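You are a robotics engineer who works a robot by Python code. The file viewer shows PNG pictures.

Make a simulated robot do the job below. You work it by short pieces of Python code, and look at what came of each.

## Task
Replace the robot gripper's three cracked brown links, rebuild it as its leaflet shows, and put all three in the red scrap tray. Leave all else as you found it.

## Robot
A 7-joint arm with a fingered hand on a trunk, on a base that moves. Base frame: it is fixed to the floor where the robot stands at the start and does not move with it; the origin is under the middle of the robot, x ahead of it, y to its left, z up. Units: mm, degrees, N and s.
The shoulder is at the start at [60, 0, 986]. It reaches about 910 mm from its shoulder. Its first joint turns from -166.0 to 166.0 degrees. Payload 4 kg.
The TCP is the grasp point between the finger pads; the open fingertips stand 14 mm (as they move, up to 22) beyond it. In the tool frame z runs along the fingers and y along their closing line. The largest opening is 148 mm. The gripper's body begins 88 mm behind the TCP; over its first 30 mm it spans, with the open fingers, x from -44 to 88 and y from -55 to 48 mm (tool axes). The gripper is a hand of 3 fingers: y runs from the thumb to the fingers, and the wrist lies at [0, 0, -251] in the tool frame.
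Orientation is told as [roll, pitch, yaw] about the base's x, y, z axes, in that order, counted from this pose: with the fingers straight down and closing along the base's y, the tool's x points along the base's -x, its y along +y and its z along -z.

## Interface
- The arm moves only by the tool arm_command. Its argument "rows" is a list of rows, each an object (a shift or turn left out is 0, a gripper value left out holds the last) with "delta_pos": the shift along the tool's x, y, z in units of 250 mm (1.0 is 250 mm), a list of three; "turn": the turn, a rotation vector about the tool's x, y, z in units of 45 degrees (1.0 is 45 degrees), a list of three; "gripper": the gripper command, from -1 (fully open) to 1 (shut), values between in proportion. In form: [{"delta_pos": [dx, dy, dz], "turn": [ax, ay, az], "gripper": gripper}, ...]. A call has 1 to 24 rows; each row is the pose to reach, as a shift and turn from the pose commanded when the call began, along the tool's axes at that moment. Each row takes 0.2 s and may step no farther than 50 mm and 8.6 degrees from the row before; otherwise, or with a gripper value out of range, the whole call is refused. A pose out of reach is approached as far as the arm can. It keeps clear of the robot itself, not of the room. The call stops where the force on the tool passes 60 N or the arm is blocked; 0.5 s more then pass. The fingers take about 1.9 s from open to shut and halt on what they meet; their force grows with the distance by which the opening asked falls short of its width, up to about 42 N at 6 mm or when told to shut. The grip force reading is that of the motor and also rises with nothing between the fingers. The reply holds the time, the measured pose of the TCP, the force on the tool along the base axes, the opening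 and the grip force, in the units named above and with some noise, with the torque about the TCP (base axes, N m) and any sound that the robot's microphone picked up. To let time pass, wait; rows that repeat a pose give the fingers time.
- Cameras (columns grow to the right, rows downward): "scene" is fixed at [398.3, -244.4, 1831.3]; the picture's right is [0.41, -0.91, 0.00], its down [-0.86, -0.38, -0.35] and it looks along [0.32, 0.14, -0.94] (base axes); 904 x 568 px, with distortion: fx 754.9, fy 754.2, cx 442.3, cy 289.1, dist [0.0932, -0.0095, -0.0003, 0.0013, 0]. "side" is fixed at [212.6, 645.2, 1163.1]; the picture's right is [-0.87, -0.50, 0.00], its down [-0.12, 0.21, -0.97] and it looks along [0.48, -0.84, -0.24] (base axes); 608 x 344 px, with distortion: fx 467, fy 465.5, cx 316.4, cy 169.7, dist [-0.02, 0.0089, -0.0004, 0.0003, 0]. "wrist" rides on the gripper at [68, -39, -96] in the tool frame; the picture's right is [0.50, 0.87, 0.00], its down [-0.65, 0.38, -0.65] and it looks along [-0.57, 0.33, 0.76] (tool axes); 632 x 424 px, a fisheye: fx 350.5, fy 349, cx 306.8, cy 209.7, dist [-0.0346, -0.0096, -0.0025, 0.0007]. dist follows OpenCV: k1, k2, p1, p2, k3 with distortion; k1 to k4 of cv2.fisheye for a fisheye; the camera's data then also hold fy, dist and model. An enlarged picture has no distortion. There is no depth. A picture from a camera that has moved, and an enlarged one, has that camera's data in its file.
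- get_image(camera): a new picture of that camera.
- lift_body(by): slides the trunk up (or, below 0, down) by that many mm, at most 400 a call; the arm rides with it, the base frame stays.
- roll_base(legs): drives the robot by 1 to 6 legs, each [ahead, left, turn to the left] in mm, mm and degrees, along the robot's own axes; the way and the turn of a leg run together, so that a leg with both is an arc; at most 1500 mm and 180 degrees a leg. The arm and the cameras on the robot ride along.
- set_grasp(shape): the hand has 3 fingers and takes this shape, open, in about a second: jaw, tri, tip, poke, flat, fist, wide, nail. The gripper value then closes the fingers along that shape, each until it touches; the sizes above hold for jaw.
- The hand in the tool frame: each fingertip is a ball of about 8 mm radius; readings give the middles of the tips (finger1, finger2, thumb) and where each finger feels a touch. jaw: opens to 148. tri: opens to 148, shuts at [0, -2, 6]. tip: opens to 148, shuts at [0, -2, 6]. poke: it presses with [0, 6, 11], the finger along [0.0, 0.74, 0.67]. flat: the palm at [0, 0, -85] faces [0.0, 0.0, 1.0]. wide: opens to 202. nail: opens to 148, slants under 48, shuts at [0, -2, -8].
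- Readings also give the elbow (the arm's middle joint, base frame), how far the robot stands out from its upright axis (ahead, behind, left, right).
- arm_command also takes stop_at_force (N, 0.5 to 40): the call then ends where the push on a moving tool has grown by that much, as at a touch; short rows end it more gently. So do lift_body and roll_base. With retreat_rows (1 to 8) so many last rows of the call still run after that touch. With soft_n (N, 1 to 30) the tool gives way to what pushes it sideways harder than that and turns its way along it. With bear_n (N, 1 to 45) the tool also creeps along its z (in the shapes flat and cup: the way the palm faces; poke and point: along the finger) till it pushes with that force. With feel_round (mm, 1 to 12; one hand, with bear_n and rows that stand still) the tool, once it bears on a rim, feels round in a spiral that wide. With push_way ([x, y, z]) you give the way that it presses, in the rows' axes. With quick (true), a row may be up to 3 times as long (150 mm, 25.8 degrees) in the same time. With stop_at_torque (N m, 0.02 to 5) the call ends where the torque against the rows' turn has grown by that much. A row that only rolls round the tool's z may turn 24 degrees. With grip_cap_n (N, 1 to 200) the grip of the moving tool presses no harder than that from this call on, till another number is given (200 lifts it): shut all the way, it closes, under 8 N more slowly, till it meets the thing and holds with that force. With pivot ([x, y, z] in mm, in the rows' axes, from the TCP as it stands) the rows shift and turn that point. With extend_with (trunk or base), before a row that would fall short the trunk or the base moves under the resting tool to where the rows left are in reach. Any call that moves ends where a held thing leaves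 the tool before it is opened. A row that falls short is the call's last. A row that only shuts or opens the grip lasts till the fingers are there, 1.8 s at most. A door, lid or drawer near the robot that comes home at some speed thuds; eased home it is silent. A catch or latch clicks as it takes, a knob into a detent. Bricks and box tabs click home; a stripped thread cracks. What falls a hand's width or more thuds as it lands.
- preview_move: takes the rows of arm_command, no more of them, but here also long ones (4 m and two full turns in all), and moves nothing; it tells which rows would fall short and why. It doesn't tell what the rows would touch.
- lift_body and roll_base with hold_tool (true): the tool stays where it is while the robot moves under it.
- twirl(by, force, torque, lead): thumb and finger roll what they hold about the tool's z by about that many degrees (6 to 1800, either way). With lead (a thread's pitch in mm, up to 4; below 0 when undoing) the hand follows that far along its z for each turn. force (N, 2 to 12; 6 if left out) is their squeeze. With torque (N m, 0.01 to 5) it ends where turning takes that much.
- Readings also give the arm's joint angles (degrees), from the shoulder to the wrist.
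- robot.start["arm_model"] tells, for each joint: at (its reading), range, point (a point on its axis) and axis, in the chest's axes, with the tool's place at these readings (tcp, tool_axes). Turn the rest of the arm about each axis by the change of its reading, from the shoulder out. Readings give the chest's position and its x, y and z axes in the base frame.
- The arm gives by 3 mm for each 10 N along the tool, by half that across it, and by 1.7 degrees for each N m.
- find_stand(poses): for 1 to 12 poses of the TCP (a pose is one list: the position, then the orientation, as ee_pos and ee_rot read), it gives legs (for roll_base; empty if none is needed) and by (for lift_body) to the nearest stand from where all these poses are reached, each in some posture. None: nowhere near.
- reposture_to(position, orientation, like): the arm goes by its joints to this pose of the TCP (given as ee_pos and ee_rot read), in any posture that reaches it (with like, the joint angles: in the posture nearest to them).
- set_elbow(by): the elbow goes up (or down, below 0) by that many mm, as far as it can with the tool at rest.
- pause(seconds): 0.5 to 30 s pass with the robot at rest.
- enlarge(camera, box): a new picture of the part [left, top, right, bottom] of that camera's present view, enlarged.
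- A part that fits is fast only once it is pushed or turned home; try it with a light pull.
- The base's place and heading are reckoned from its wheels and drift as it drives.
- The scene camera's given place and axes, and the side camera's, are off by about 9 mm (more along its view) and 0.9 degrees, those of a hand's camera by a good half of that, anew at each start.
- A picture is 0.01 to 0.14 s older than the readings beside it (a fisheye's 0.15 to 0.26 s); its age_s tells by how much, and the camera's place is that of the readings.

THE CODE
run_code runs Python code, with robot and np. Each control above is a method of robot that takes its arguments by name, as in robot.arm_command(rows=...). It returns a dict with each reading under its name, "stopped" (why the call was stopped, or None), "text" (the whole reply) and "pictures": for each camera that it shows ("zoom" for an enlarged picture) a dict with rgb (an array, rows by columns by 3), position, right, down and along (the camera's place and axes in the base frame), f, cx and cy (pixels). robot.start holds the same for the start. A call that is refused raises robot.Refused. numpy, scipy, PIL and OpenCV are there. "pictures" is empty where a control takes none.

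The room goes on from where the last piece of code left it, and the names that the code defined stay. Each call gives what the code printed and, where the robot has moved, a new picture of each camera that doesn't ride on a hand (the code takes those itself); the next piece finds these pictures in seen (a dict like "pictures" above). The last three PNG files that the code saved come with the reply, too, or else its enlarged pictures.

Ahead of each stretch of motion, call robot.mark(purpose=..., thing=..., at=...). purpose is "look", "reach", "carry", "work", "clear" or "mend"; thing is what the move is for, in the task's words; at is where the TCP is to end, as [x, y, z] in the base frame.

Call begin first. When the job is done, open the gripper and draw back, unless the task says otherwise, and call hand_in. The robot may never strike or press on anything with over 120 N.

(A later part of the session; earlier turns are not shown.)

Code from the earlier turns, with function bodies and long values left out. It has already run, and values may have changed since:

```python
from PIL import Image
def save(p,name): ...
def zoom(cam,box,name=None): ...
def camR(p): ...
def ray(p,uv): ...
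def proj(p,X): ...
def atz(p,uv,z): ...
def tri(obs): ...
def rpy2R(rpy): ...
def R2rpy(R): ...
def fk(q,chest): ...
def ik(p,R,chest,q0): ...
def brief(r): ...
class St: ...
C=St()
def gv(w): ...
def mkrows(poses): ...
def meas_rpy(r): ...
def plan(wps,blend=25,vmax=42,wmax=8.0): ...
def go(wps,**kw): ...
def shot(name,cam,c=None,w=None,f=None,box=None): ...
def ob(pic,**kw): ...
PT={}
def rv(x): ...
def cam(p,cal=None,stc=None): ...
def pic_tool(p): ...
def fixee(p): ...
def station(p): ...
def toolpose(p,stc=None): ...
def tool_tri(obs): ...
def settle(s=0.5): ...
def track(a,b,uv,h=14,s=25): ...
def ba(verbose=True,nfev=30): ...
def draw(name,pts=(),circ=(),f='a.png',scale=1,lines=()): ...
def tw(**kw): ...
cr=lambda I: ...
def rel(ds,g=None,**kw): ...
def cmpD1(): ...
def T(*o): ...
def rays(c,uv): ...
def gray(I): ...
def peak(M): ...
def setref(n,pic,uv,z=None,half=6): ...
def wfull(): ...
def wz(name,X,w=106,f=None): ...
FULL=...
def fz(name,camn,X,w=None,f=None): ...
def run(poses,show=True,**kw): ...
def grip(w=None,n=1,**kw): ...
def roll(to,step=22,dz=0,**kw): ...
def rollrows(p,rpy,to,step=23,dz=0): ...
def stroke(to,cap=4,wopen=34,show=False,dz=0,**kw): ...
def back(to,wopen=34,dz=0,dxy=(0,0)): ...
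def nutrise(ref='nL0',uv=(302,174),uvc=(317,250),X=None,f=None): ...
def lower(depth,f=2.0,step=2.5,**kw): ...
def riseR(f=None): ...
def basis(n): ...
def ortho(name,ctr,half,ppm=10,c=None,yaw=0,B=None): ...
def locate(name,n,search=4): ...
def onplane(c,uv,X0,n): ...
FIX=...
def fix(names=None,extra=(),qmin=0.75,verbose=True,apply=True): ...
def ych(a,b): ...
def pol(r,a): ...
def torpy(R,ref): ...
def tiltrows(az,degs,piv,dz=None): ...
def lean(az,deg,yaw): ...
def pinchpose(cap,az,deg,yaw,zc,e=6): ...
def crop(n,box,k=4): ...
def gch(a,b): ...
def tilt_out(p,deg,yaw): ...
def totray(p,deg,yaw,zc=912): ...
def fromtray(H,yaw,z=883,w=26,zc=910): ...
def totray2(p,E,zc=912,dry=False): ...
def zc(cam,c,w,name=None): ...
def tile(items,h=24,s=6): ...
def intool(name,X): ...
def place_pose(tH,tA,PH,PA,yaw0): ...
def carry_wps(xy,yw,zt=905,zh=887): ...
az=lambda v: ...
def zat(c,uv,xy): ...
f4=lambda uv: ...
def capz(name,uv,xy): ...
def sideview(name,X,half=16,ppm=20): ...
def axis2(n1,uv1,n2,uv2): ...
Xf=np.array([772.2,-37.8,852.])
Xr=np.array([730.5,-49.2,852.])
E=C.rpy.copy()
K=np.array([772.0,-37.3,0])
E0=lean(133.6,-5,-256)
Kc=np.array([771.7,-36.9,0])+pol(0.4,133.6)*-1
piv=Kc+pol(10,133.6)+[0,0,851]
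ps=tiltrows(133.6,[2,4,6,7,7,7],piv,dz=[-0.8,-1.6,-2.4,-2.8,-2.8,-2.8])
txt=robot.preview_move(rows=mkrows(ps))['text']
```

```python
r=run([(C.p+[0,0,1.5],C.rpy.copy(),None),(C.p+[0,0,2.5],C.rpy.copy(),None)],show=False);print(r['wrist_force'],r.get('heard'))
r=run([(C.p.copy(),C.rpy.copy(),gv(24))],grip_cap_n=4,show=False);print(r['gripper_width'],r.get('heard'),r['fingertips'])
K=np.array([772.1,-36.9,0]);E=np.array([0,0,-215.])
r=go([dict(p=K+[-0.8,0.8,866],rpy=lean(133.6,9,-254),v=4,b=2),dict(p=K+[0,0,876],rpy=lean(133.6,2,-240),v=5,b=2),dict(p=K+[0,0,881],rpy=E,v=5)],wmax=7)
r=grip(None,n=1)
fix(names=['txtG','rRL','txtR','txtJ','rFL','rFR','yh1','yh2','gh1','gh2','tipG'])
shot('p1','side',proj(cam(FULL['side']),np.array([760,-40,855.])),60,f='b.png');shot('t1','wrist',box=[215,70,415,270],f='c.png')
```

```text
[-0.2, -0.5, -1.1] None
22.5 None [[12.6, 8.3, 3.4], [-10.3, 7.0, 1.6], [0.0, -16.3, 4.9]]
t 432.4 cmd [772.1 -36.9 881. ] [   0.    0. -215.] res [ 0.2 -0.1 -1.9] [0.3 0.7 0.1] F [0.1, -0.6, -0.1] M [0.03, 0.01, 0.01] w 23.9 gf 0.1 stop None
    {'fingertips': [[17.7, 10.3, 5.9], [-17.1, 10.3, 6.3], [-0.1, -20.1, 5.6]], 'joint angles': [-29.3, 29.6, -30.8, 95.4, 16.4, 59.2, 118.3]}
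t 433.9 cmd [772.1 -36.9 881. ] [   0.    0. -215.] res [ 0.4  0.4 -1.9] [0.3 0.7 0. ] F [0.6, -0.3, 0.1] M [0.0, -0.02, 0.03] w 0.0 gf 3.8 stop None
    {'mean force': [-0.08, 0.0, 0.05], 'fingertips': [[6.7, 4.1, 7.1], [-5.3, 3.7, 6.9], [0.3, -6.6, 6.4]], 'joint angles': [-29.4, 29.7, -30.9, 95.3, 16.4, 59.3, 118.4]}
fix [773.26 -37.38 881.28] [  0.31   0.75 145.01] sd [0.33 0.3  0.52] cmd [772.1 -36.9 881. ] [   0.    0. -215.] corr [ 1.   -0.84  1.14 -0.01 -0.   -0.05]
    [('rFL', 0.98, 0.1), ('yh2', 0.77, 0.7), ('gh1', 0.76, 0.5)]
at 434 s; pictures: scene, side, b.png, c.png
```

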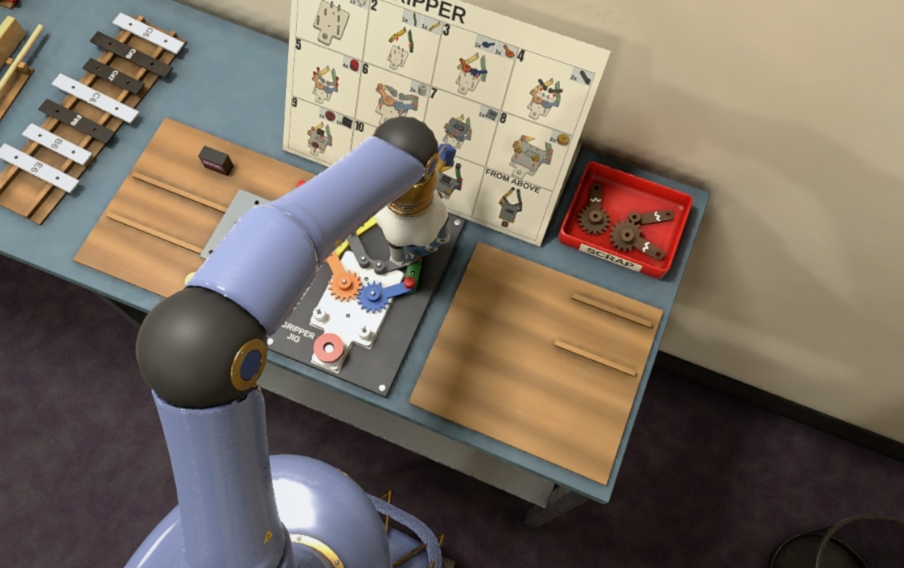

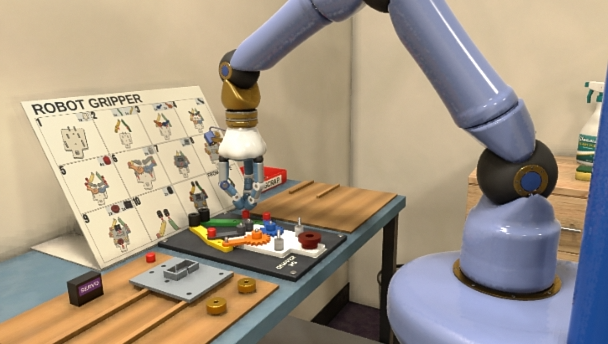

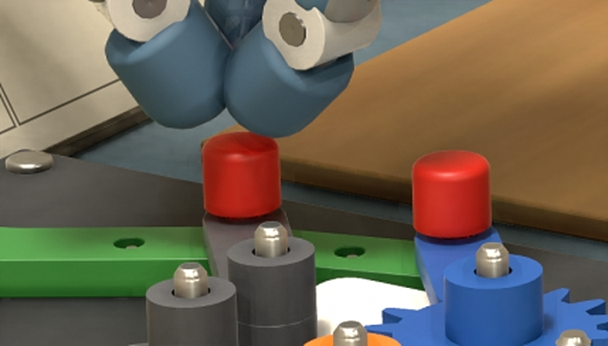

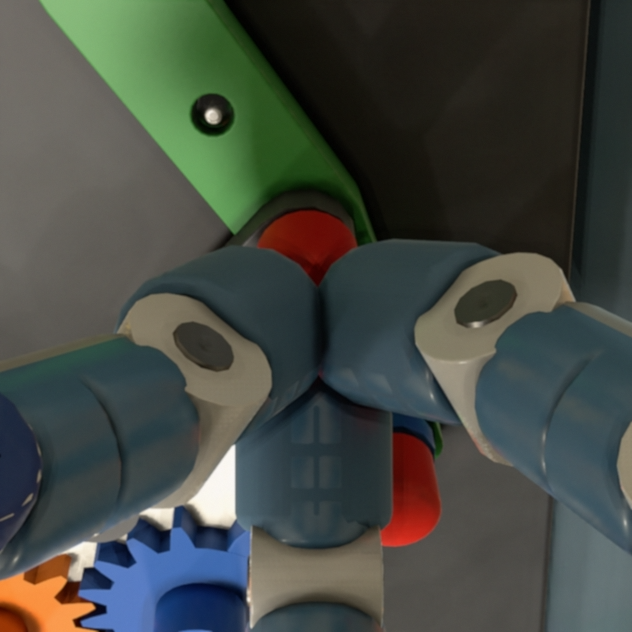

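```python
robot.mark(purpose='work',thing='press the red cap on the green front pin',at=[772.1,-36.9,875])
r=run([(K+[0,0,z_],E,None) for z_ in (878,874,870,866,862,859,857.5,857.5,857.5)])
shot('p2','side',proj(cam(FULL['side']),np.array([760,-40,855.])),60,f='b.png')
Image.fromarray(np.hstack([sideview(n,Xf,12) for n in ('cg0','p1','p2')])).save('a.png')
```

```text
t 435.8 cmd [772.1 -36.9 857.5] [   0.    0. -215.] res [-2.6  0.1 16.2] [ 0.1  0.9 -0.1] F [-6.0, -1.1, 43.3] M [-0.05, 0.13, 0.02] w 0.0 gf 4.0 stop None
    {'mean force': [-5.21, -1.15, 43.82], 'fingertips': [[7.0, 4.1, 5.8], [-6.2, 3.3, 6.3], [-0.1, -7.4, 6.0]], 'touch': [[5.0, 2.4, 12.5], [-4.2, 1.4, 12.6], None], 'joint angles': [-29.3, 30.1, -30.7, 96.3, 16.8, 57.8, 118.2]}
at 436 s; pictures: scene, side, b.png, a.png
```

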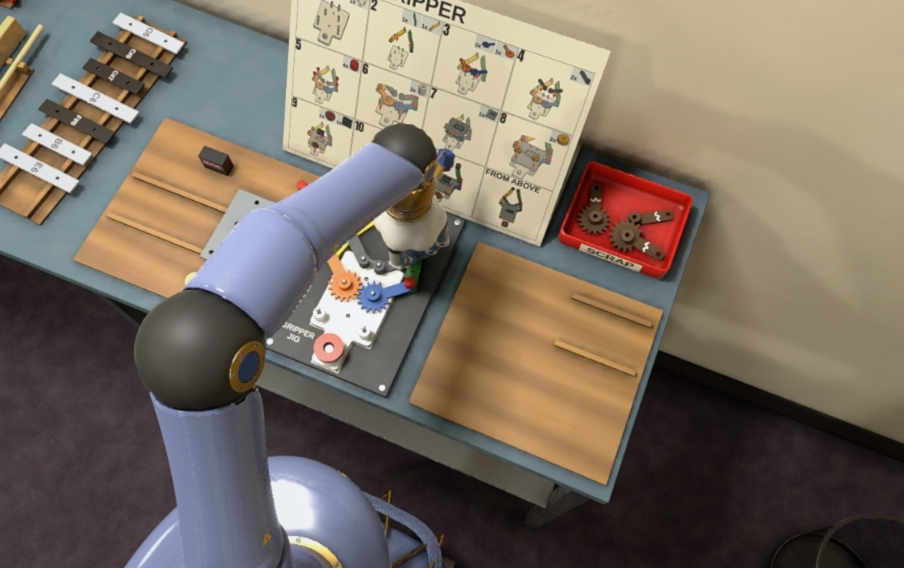

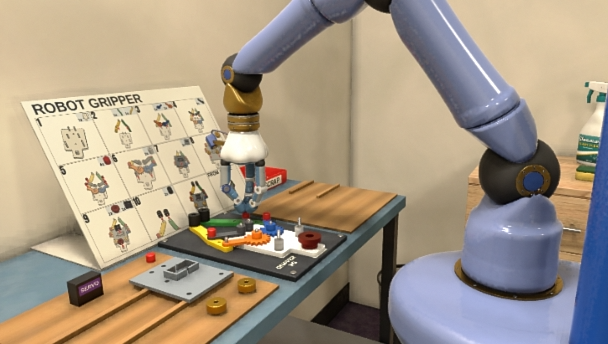

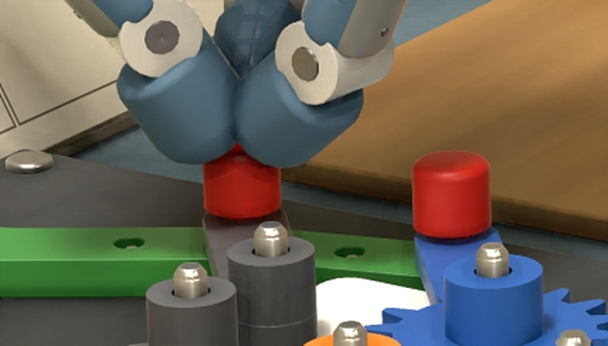

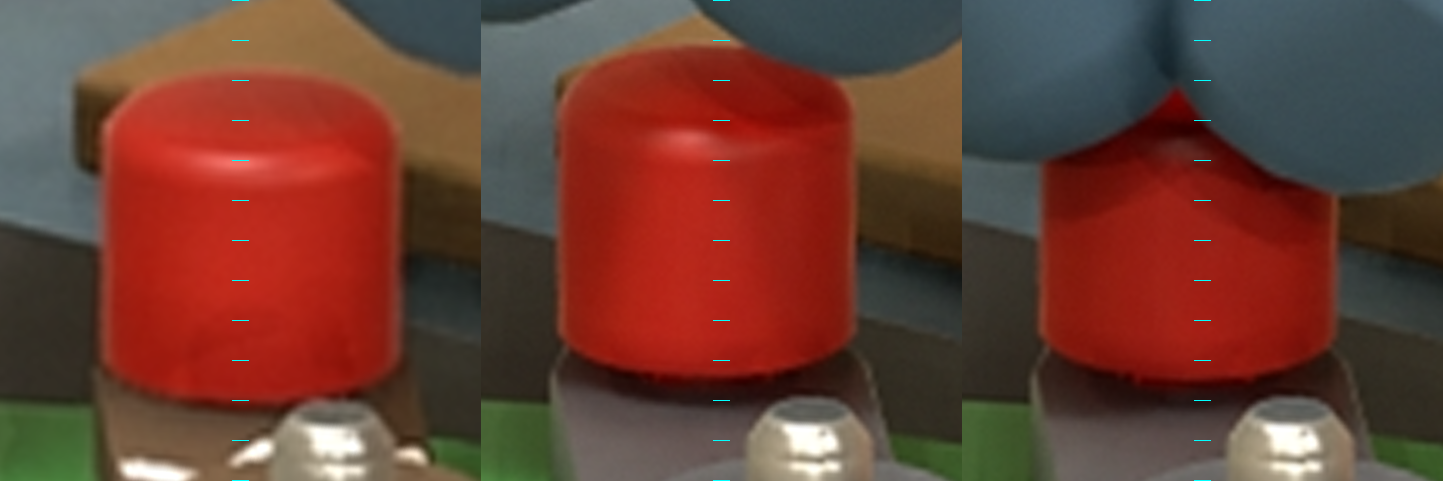

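```python
K2=np.array([730.9,-48.2,0]);robot.mark(purpose='work',thing='press the red cap on the green rear pin home again',at=[730.9,-48.2,874])
r=go([dict(p=K+[0,0,882],v=9,b=3),dict(p=K2+[0,0,882],yaw=-204,v=16,b=3),dict(p=K2+[0,0,877],v=4)],show=False)
shot('p1','side',proj(cam(FULL['side']),np.array([760,-40,855.])),60,f='a.png');print(r['ee_pos'],r['wrist_force'])
E=C.rpy.copy()
r=run([(K2+[0,0,z_],E,None) for z_ in (874,871,868,866,865.5,865.5)])
shot('p2','side',proj(cam(FULL['side']),np.array([760,-40,855.])),60,f='b.png')
Image.fromarray(np.hstack([sideview(n,Xr,12) for n in ('cg0','p1','p2')])).save('c.png')
```

```text
[729.6, -46.2, 874.9] [0.3, 0.0, -0.1]
t 439.0 cmd [730.9 -48.2 865.5] [   0.    0. -204.] res [-1.9  0.8  7.9] [ 0.7  0.6 -0.2] F [-3.5, -2.0, 24.7] M [-0.05, 0.13, 0.01] w 0.0 gf 4.0 stop None
    {'fingertips': [[7.0, 3.2, 5.6], [-5.2, 3.2, 6.5], [-0.2, -7.7, 6.4]], 'touch': [[4.3, 1.0, 10.1], [-3.9, 0.7, 11.8], None], 'joint angles': [-29.8, 23.4, -29.6, 106.0, 13.1, 53.9, 108.6], 'heard': 'snap'}
at 439 s; pictures: scene, side, a.png, b.png, c.png
```

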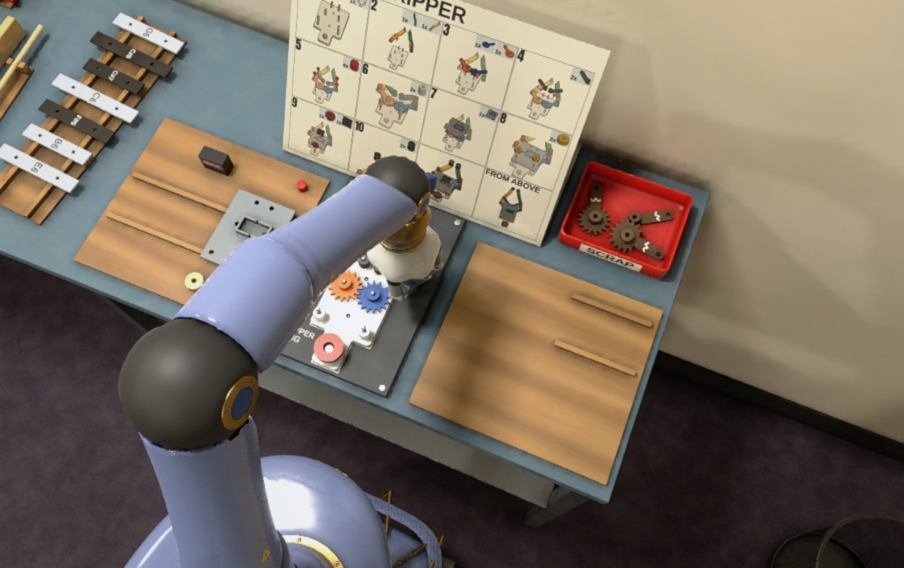

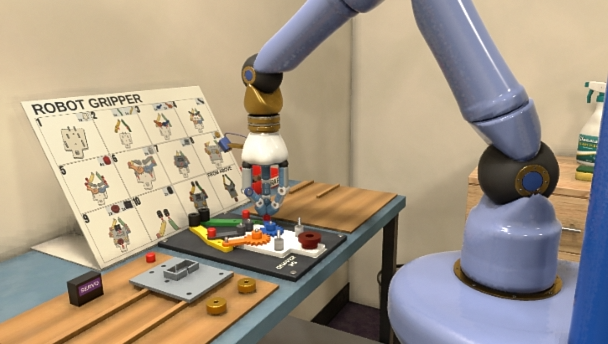

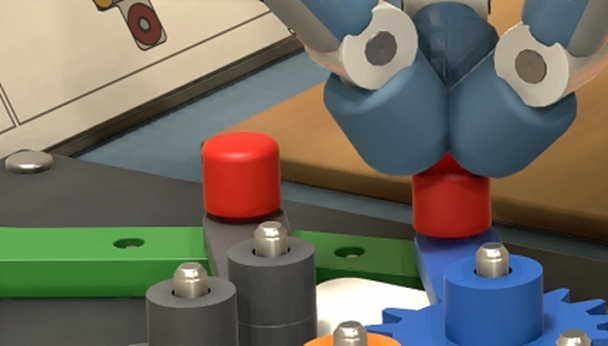

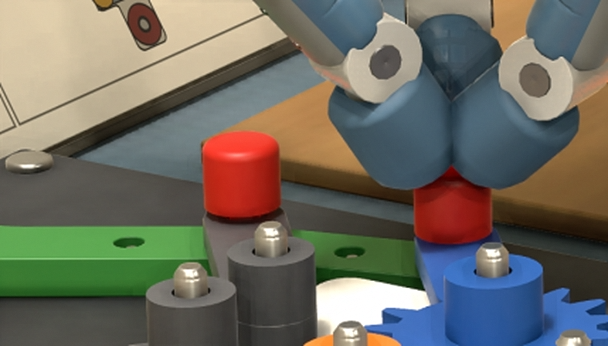

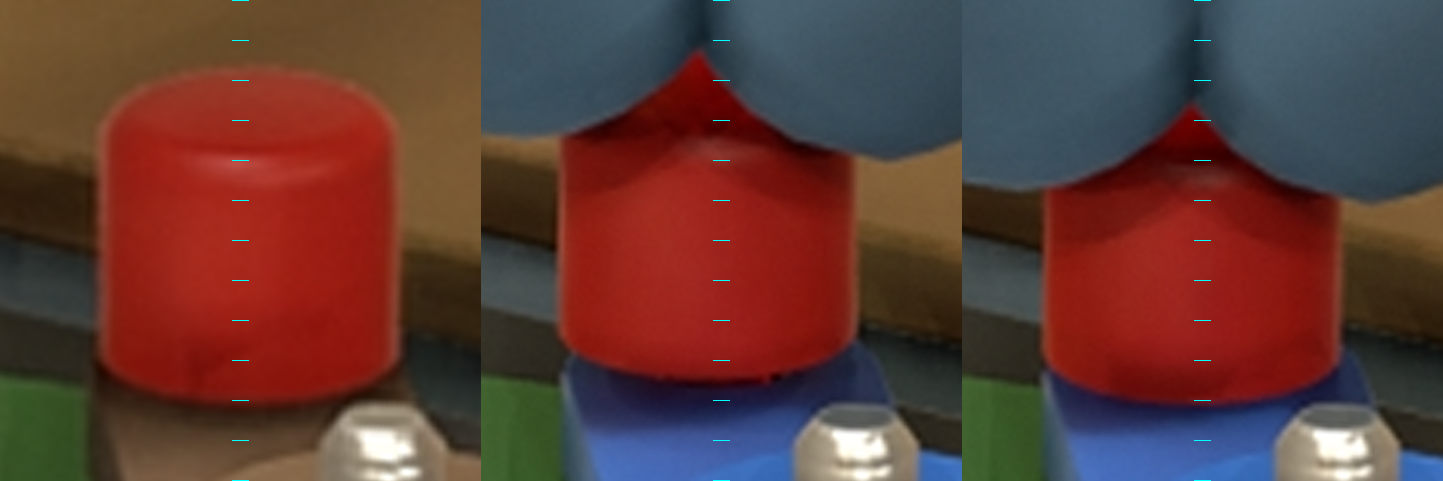

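```python
robot.mark(purpose='work',thing='check the red cap with a light pull',at=[730.9,-48.2,864])
K=K2
r=run([(K+[0,0,871],E,None),(K+[0,0,877],E,None),(K+[0,0,877],E,gv(22))],show=False);print(r.get('heard'),r['gripper_width'])
r=run([(K+[0,0,872],E,None),(K+[0,0,866],E,None),(K+[0,0,862.5],E,None),(K+[0,0,862],E,None)],stop_at_force=4,show=False);print(r['stopped'],r['ee_pos'])
if not r['stopped']:
    r=grip(None,n=2,grip_cap_n=3.5,show=False)
    shot('p0','side',proj(cam(FULL['side']),np.array([745,-44,850.])),45,f='a.png')
    r=rel([[0,0,1.4],[0,0,2.8]],stop_at_force=3)
    shot('p1','side',proj(cam(FULL['side']),np.array([745,-44,850.])),45,f='b.png')
fz('y0','side',np.array([750,70,850.]),60,f='c.png')
```

```text
None 21.4
None [729.5, -47.3, 860.3]
t 443.8 cmd [730.9 -48.2 864.8] [   0.    0. -204.] res [-1.9  1.6 -0.1] [ 0.7  0.5 -0.2] F [0.1, -0.2, -0.8] M [0.03, -0.02, 0.01] w 11.0 gf 3.8 stop None
    {'fingertips': [[13.0, 6.7, 5.3], [-11.3, 6.1, 5.8], [0.3, -12.6, 5.5]], 'touch': [[6.5, 2.4, 6.7], [-5.3, 2.5, 6.1], [0.5, -7.5, 6.0]], 'joint angles': [-29.4, 24.1, -29.2, 106.7, 13.6, 52.6, 108.2]}
at 444 s; pictures: scene, side, a.png, b.png, c.png
```

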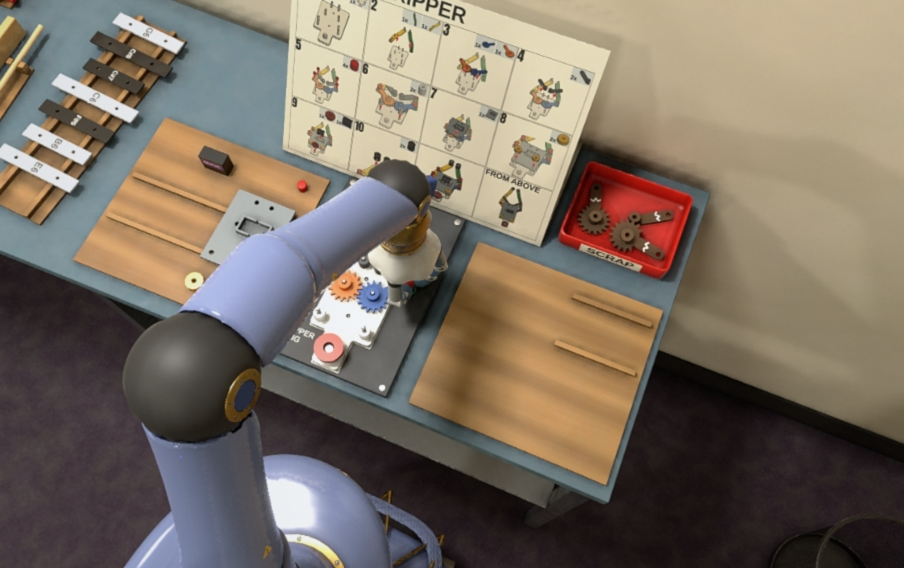

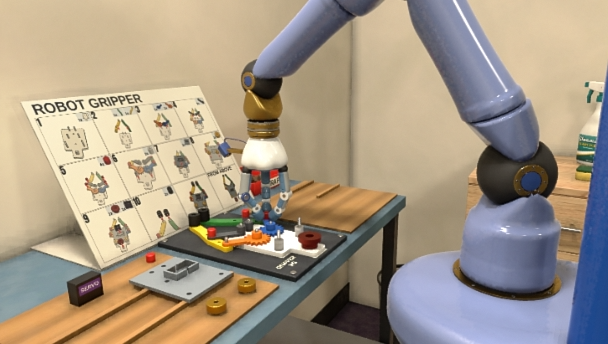

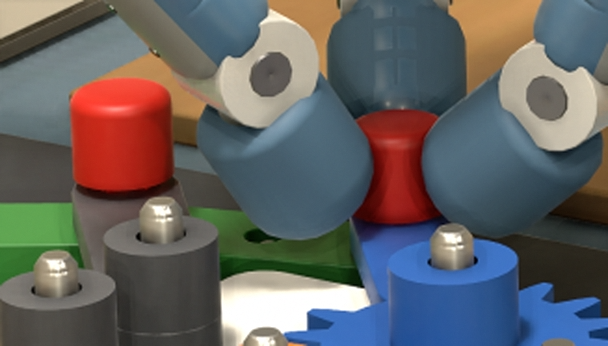

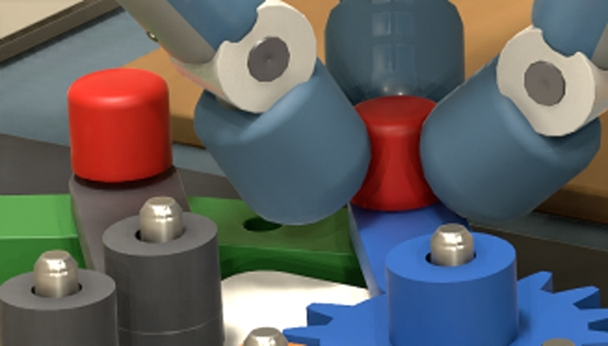

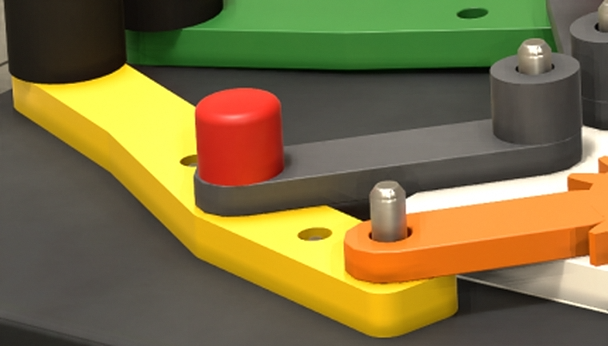

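```python
r=rel([[0,0,-1.6],[0,0,-3.0]],stop_at_force=4,show=False)
robot.mark(purpose='clear',thing='red cap on the green rear pin',at=[C.p[0],C.p[1],884])
r=grip(22,n=1,show=False)
PT['capYf']=atz(cam('S24'),(307,46),858.0);P=PT['capYf'];print(P,atz(cam('y0'),(239,100),858.0))
robot.mark(purpose='reach',thing='loose red cap on the yellow front pin',at=[P[0],P[1],861.5])
r=go([dict(p=C.p+[0,0,16],v=8,b=2),dict(p=[C.p[0],C.p[1],888],yaw=-200,v=12,b=6),dict(p=[P[0],P[1],888],yaw=-99,w=24,b=6),dict(p=[P[0],P[1],876],v=7)],wmax=8.45)
settle();fix(names=FIX+['gh1','gh2','yh1','yh2'])
wz('t1',P,106,f='a.png');fz('y1','side',np.array([750,70,850.]),60,f='b.png')
```

```text
[767.81  66.18 858.  ] [768.74  64.34 858.  ]
t 449.8 cmd [767.81  66.18 876.  ] [  0.   0. -99.] res [-0.01  2.12 -2.8 ] [ 0.4 -0.8 -0.4] F [0.4, -0.3, 0.2] M [0.0, 0.0, 0.0] w 22.3 gf 0.0 stop None
    {'fingertips': [[17.2, 10.2, 6.4], [-17.3, 9.0, 6.4], [-0.2, -19.4, 6.6]], 'joint angles': [-22.4, 30.1, -5.1, 91.0, 2.0, 59.1, 26.2]}
pause: pos [768.0, 68.4, 872.7] [0.4, -0.8, -99.4] res [ 0.19  2.22 -3.3 ] F [0.6, 0.8, -0.1] M [0.0, 0.03, -0.02] w 22.3 0.1 [[17.2, 10.2, 6.4], [-17.3, 9.0, 6.4], [-0.2, -19.4, 6.6]]
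fix [767.17  67.65 873.7 ] [  0.28  -0.75 -99.3 ] sd [0.33 0.31 0.4 ] cmd [767.81  66.18 876.  ] [  0.   0. -99.] corr [ 0.03  0.21  0.4  -0.    0.05  0.08]
    [('rFL', 0.92, 0.0), ('rFR', 0.79, 0.3), ('lf0', 0.99, 0.3), ('lf1', 0.99, 0.5), ('gh2', 0.83, 0.9)]
at 450 s; pictures: scene, side, a.png, b.png
```

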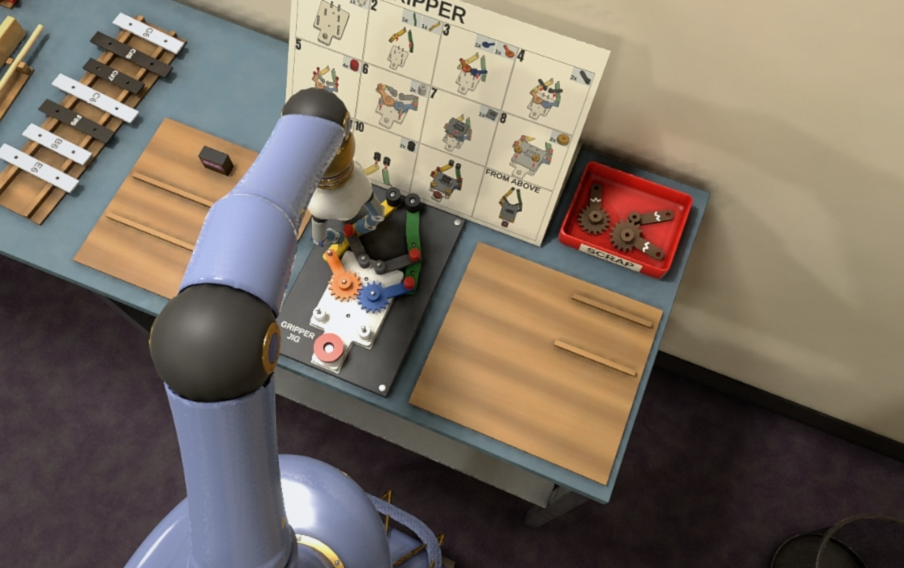

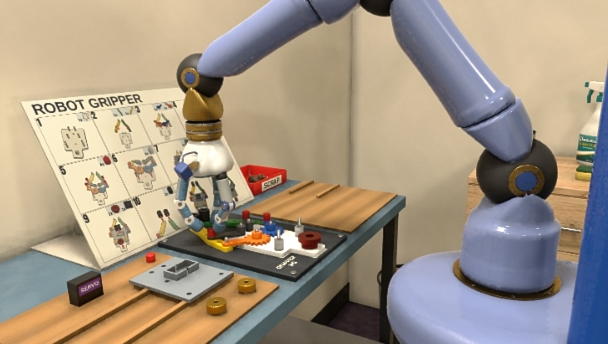

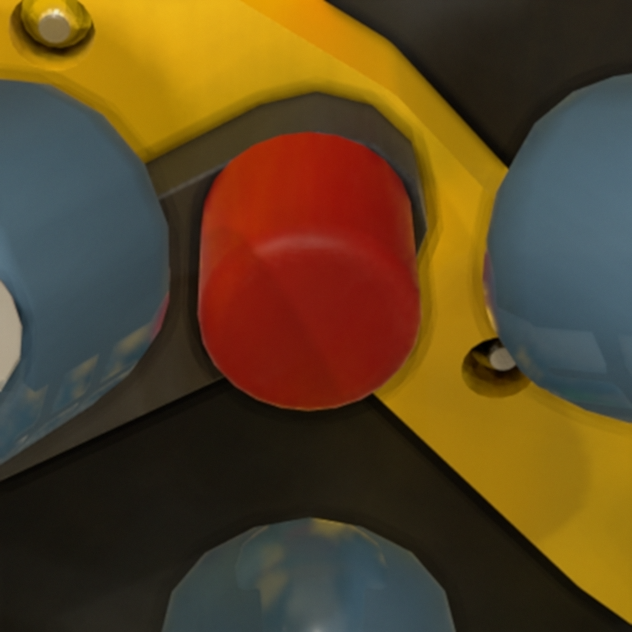

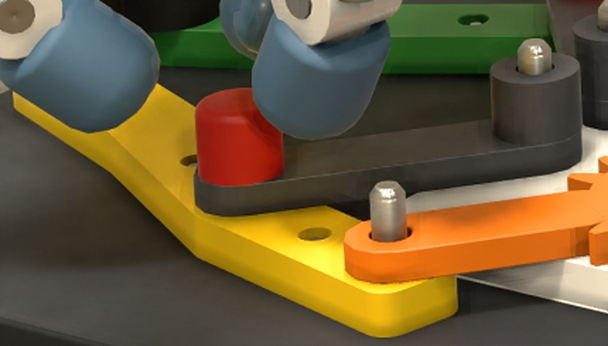

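```python
C.rpy=np.array([0.33,-0.77,-99.35]);E=np.array([0,0,-99.])
Kc=atz(cam('t1'),(309,323),858.0);print(Kc);K=np.r_[(Kc[:2]+P[:2])/2,0]
r=go([dict(p=K+[0,0,868],rpy=E,v=6,b=1),dict(p=K+[0,0,861.5],v=5)],show=False)
r=grip(None,n=2,grip_cap_n=3.5)
robot.mark(purpose='work',thing='refit the red cap on the yellow front pin',at=[K[0],K[1],862.5])
r=rel([[0,0,2],[0,0,4.5],[0,0,6.5]],stop_at_force=3)
fz('y2','side',np.array([750,70,850.]),60,f='b.png')
```

```text
[767.38  66.39 858.  ]
t 452.5 cmd [767.59  66.28 861.5 ] [  0.   0. -99.] res [ 0.01 -0.48 -0.3 ] [0.3 0.1 0. ] F [0.2, -0.1, -0.7] M [-0.01, 0.0, 0.01] w 11.3 gf 3.8 stop None
    {'mean force': [-0.18, 0.17, 0.4], 'fingertips': [[11.7, 6.9, 6.5], [-10.5, 5.7, 6.1], [0.4, -12.7, 6.0]], 'touch': [[6.7, 4.3, 7.8], [-6.2, 2.5, 6.5], [0.1, -6.5, 5.5]], 'joint angles': [-21.5, 30.6, -4.6, 92.6, 2.8, 56.6, 25.0]}
t 453.4 cmd [767.59  66.28 868.  ] [  0.   0. -99.] res [0.51 0.82 0.9 ] [0.3 0.2 0. ] F [1.2, 0.0, -0.4] M [-0.04, 0.03, -0.01] w 11.2 gf 3.7 stop None
    {'fingertips': [[10.7, 6.3, 5.4], [-9.7, 5.4, 5.3], [0.0, -11.6, 4.9]], 'touch': [[8.0, 3.9, 6.2], [-4.8, 2.5, 5.0], [0.1, -7.2, 5.5]], 'joint angles': [-21.5, 30.2, -4.7, 92.0, 2.8, 57.6, 25.0]}
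at 453 s; pictures: scene, side, b.png
```

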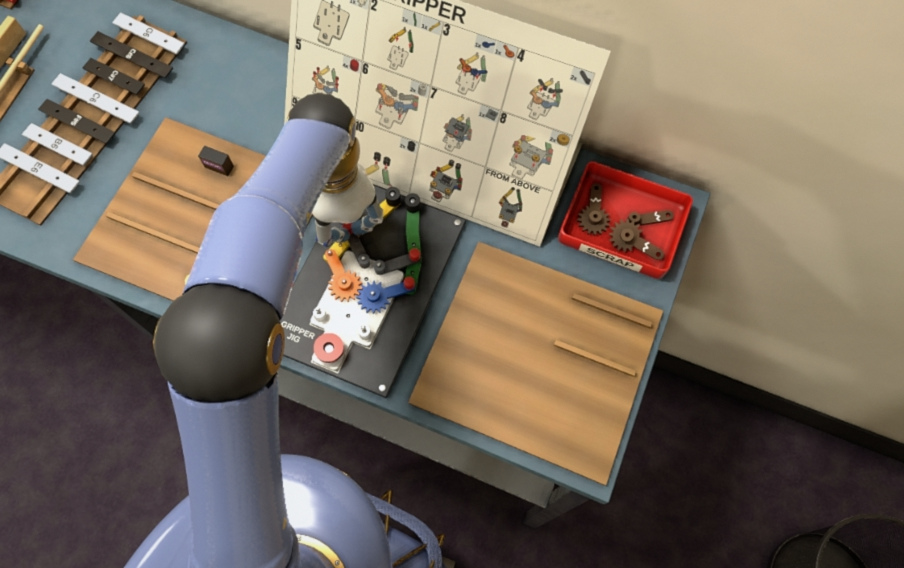

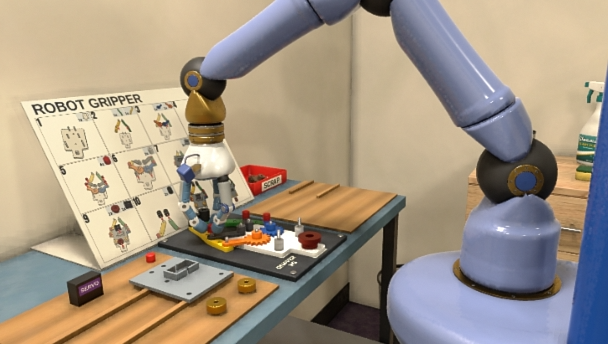

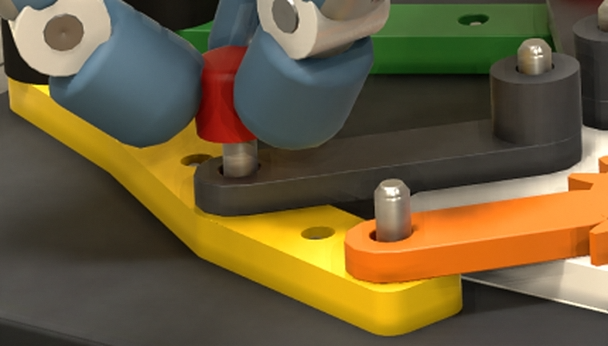

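```python
r=rel([[0,0,-2],[0,0,-4],[0,0,-5.2]],stop_at_force=3,show=False);print(r['stopped'],r['wrist_force'])
r=grip(21,n=1,show=False)
r=run([(K+[0,0,z_],E,None) for z_ in (866,873,879,882)],show=False)
r=grip(None,n=1,grip_cap_n=4,show=False);print(r.get('heard'),r['ee_pos'])
fz('y3','side',np.array([750,70,850.]),60,f='a.png')
r=run([(K+[0,0,z_],E,None) for z_ in (879,875,871,868,865.5,865,865)])
fz('y4','side',np.array([750,70,850.]),60,f='b.png')
Xy=np.array([767.8,66,852.])
Image.fromarray(np.hstack([sideview(n,Xy,12) for n in ('D13','y0','y3','y4')])).save('c.png')
```

```text
None [-0.7, 0.7, 0.9]
None [767.7, 65.1, 881.9]
t 459.8 cmd [767.59  66.28 865.  ] [  0.   0. -99.] res [-1.19 -0.98  7.3 ] [0.4 0.3 0.1] F [-1.2, -0.6, 16.9] M [0.05, 0.02, 0.04] w 0.2 gf 4.0 stop None
    {'fingertips': [[5.7, 4.9, 5.9], [-6.4, 5.5, 5.5], [-0.3, -5.1, 5.6]], 'touch': [None, None, [-0.1, -4.7, 11.0]], 'joint angles': [-21.4, 29.8, -4.6, 91.8, 2.8, 58.0, 24.9], 'heard': 'snap'}
at 460 s; pictures: scene, side, a.png, b.png, c.png
```

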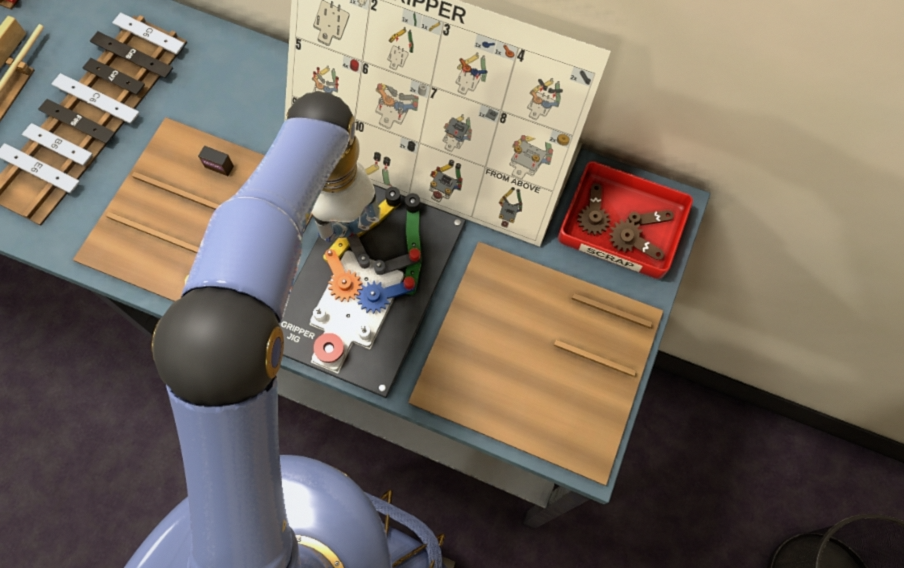

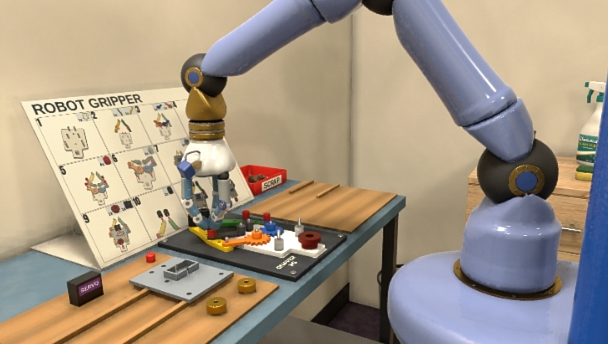

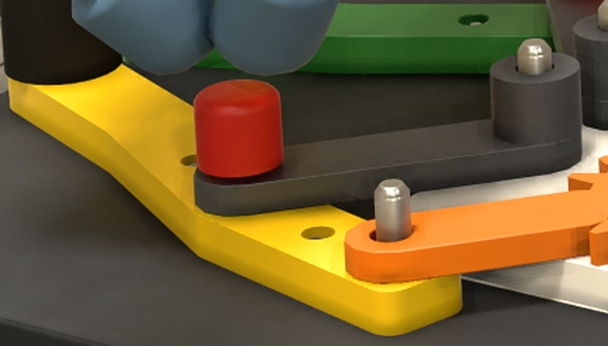

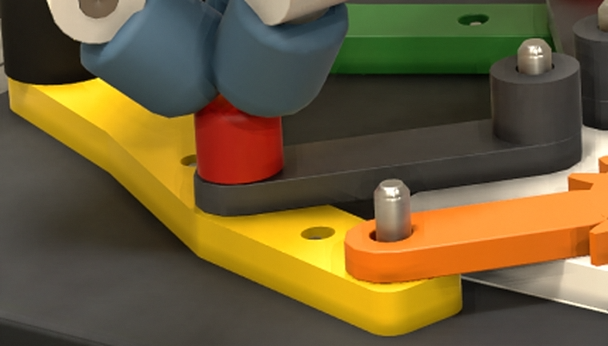

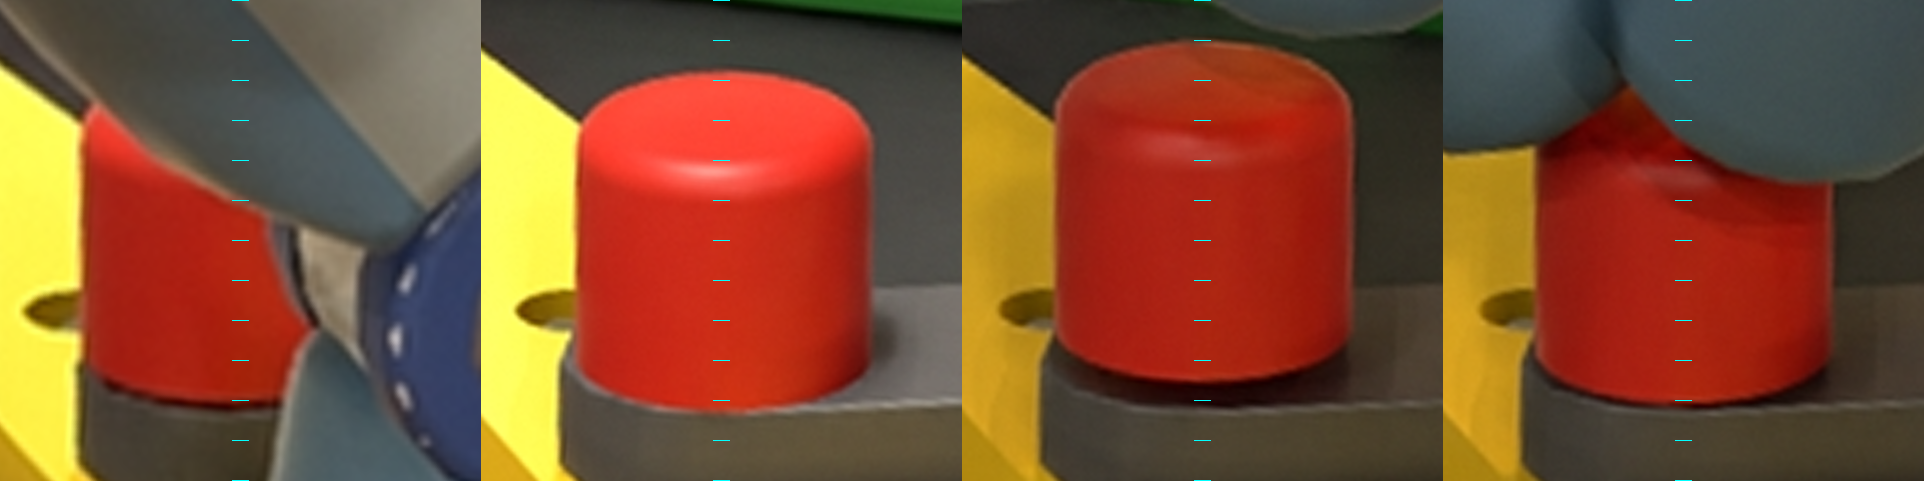

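```python
robot.mark(purpose='work',thing='check the red cap with a light pull',at=[K[0],K[1],864])
def pullcheck(K,view,w=60,up=2.4):
    E=C.rpy.copy()
    r=run([(K+[0,0,871],E,None),(K+[0,0,877],E,None),(K+[0,0,877],E,gv(22))],show=False);print(r.get('heard'),r['gripper_width'])
    r=run([(K+[0,0,872],E,None),(K+[0,0,866],E,None),(K+[0,0,862],E,None),(K+[0,0,861.3],E,None)],stop_at_force=4,show=False);print(r['stopped'],r['ee_pos'])
    if r['stopped']: return r
    r=grip(None,n=2,grip_cap_n=3.5,show=False)
    fz('p0','side',view,w,f='a.png')
    r=rel([[0,0,up/2],[0,0,up]],stop_at_force=3)
    fz('p1','side',view,w,f='b.png');return r
r=pullcheck(K,np.array([750,70,850.]))
```

```text
None 21.4
None [766.3, 65.1, 860.2]
t 464.1 cmd [767.59  66.28 863.7 ] [  0.   0. -99.] res [-0.49 -1.28 -1.7 ] [0.3 0.3 0. ] F [0.5, 0.2, -1.3] M [0.03, 0.0, -0.02] w 10.8 gf 3.6 stop None
    {'fingertips': [[12.7, 7.0, 6.2], [-12.0, 5.9, 6.0], [0.5, -13.1, 5.5]], 'touch': [[7.6, 4.2, 5.9], [-5.7, 3.3, 5.5], [-0.7, -7.2, 6.1]], 'joint angles': [-21.4, 30.5, -4.5, 92.5, 2.8, 56.8, 24.9]}
at 464 s; pictures: scene, side, a.png, b.png
```

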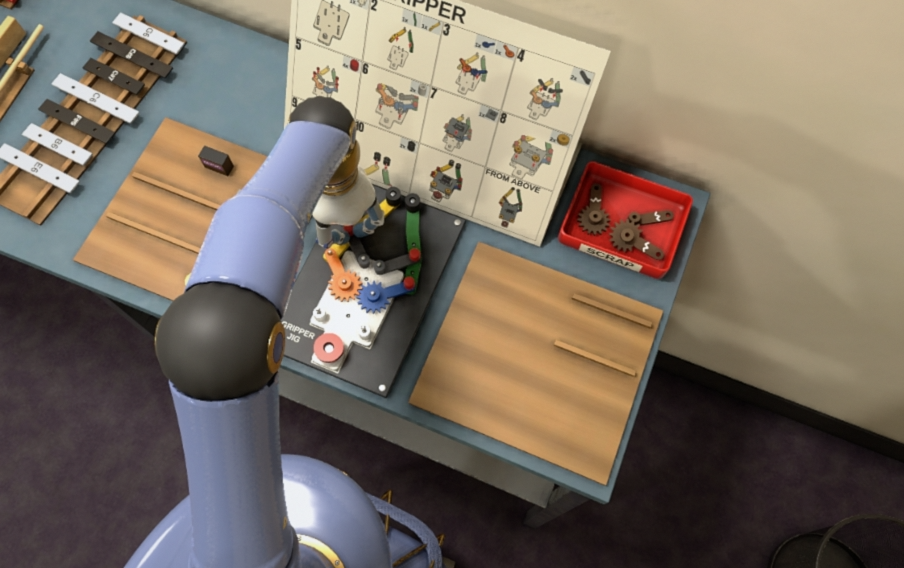

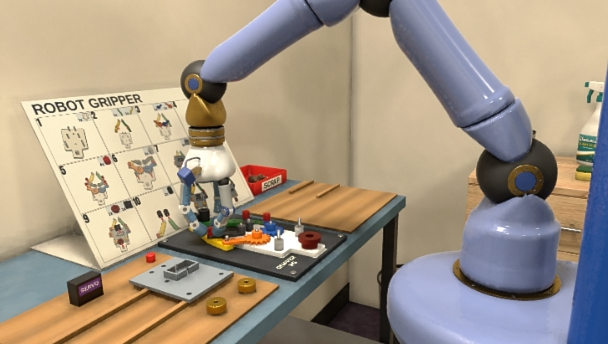

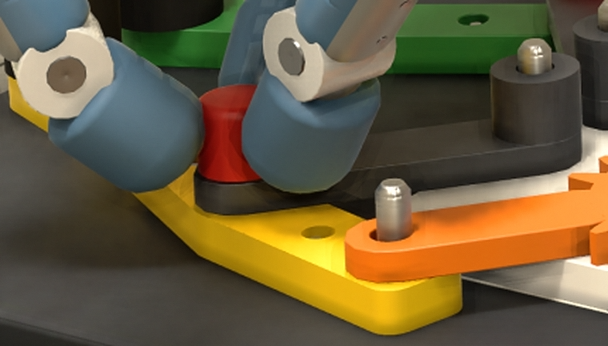

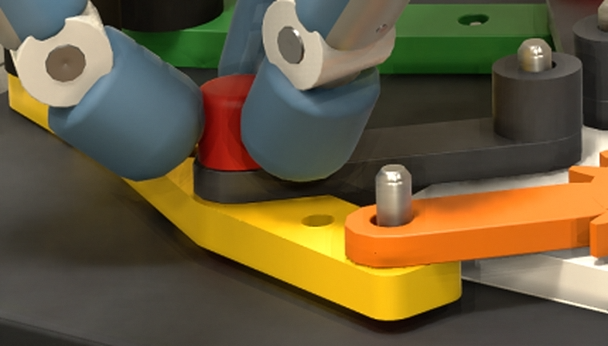

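```python
r=rel([[0,0,-1.4],[0,0,-2.8]],stop_at_force=4,show=False)
robot.mark(purpose='clear',thing='red cap on the yellow front pin',at=[C.p[0],C.p[1],884])
r=grip(22,n=1,show=False)
H=np.array([808,165,839.7])
robot.mark(purpose='reach',thing='red cap',at=[H[0],H[1],843.5])
r=go([dict(p=C.p+[0,0,16],v=8,b=2),dict(p=[C.p[0],C.p[1],886],yaw=-96,v=12,b=6),dict(p=[H[0],H[1],882],yaw=-35,w=24,b=12),dict(p=[H[0],H[1],862],v=8)],wmax=8.45)
settle();fix(names=FIX+['gh1','gh2','yh1','yh2'])
wz('t1',H,106,f='a.png');fz('t2','side',H,60,f='b.png');shot('S25','scene',(372,268),150,f='c.png');fz('y5','side',np.array([750,70,850.]),60)
```

```text
t 469.3 cmd [808. 165. 862.] [  0.   0. -35.] res [-1.6 -0.8 -0.9] [0.2 0.  0.1] F [-0.2, 0.2, 0.4] M [0.02, 0.02, 0.02] w 23.9 gf 0.0 stop None
    {'fingertips': [[17.1, 9.8, 6.2], [-17.4, 10.3, 6.1], [0.2, -20.2, 5.9]], 'joint angles': [-20.6, 43.5, 9.9, 70.2, -7.4, 66.7, -24.4]}
pause: pos [806.3, 164.1, 861.3] [0.2, 0.0, -34.9] res [-1.7 -0.9 -0.7] F [0.4, 0.4, -0.3] M [-0.02, -0.01, 0.02] w 23.9 0.0 [[17.1, 9.8, 6.2], [-17.4, 10.3, 6.1], [0.2, -20.2, 5.9]]
fix [806.6  164.71 862.47] [  0.19   0.02 -34.94] sd [0.3  0.48 0.53] cmd [808. 165. 862.] [  0.   0. -35.] corr [ 0.59  0.16  0.87 -0.02 -0.02 -0.03]
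    [('lf0', 0.99, 0.3), ('yh1', 0.76, 0.1)]
at 470 s; pictures: scene, side, a.png, b.png, c.png
```

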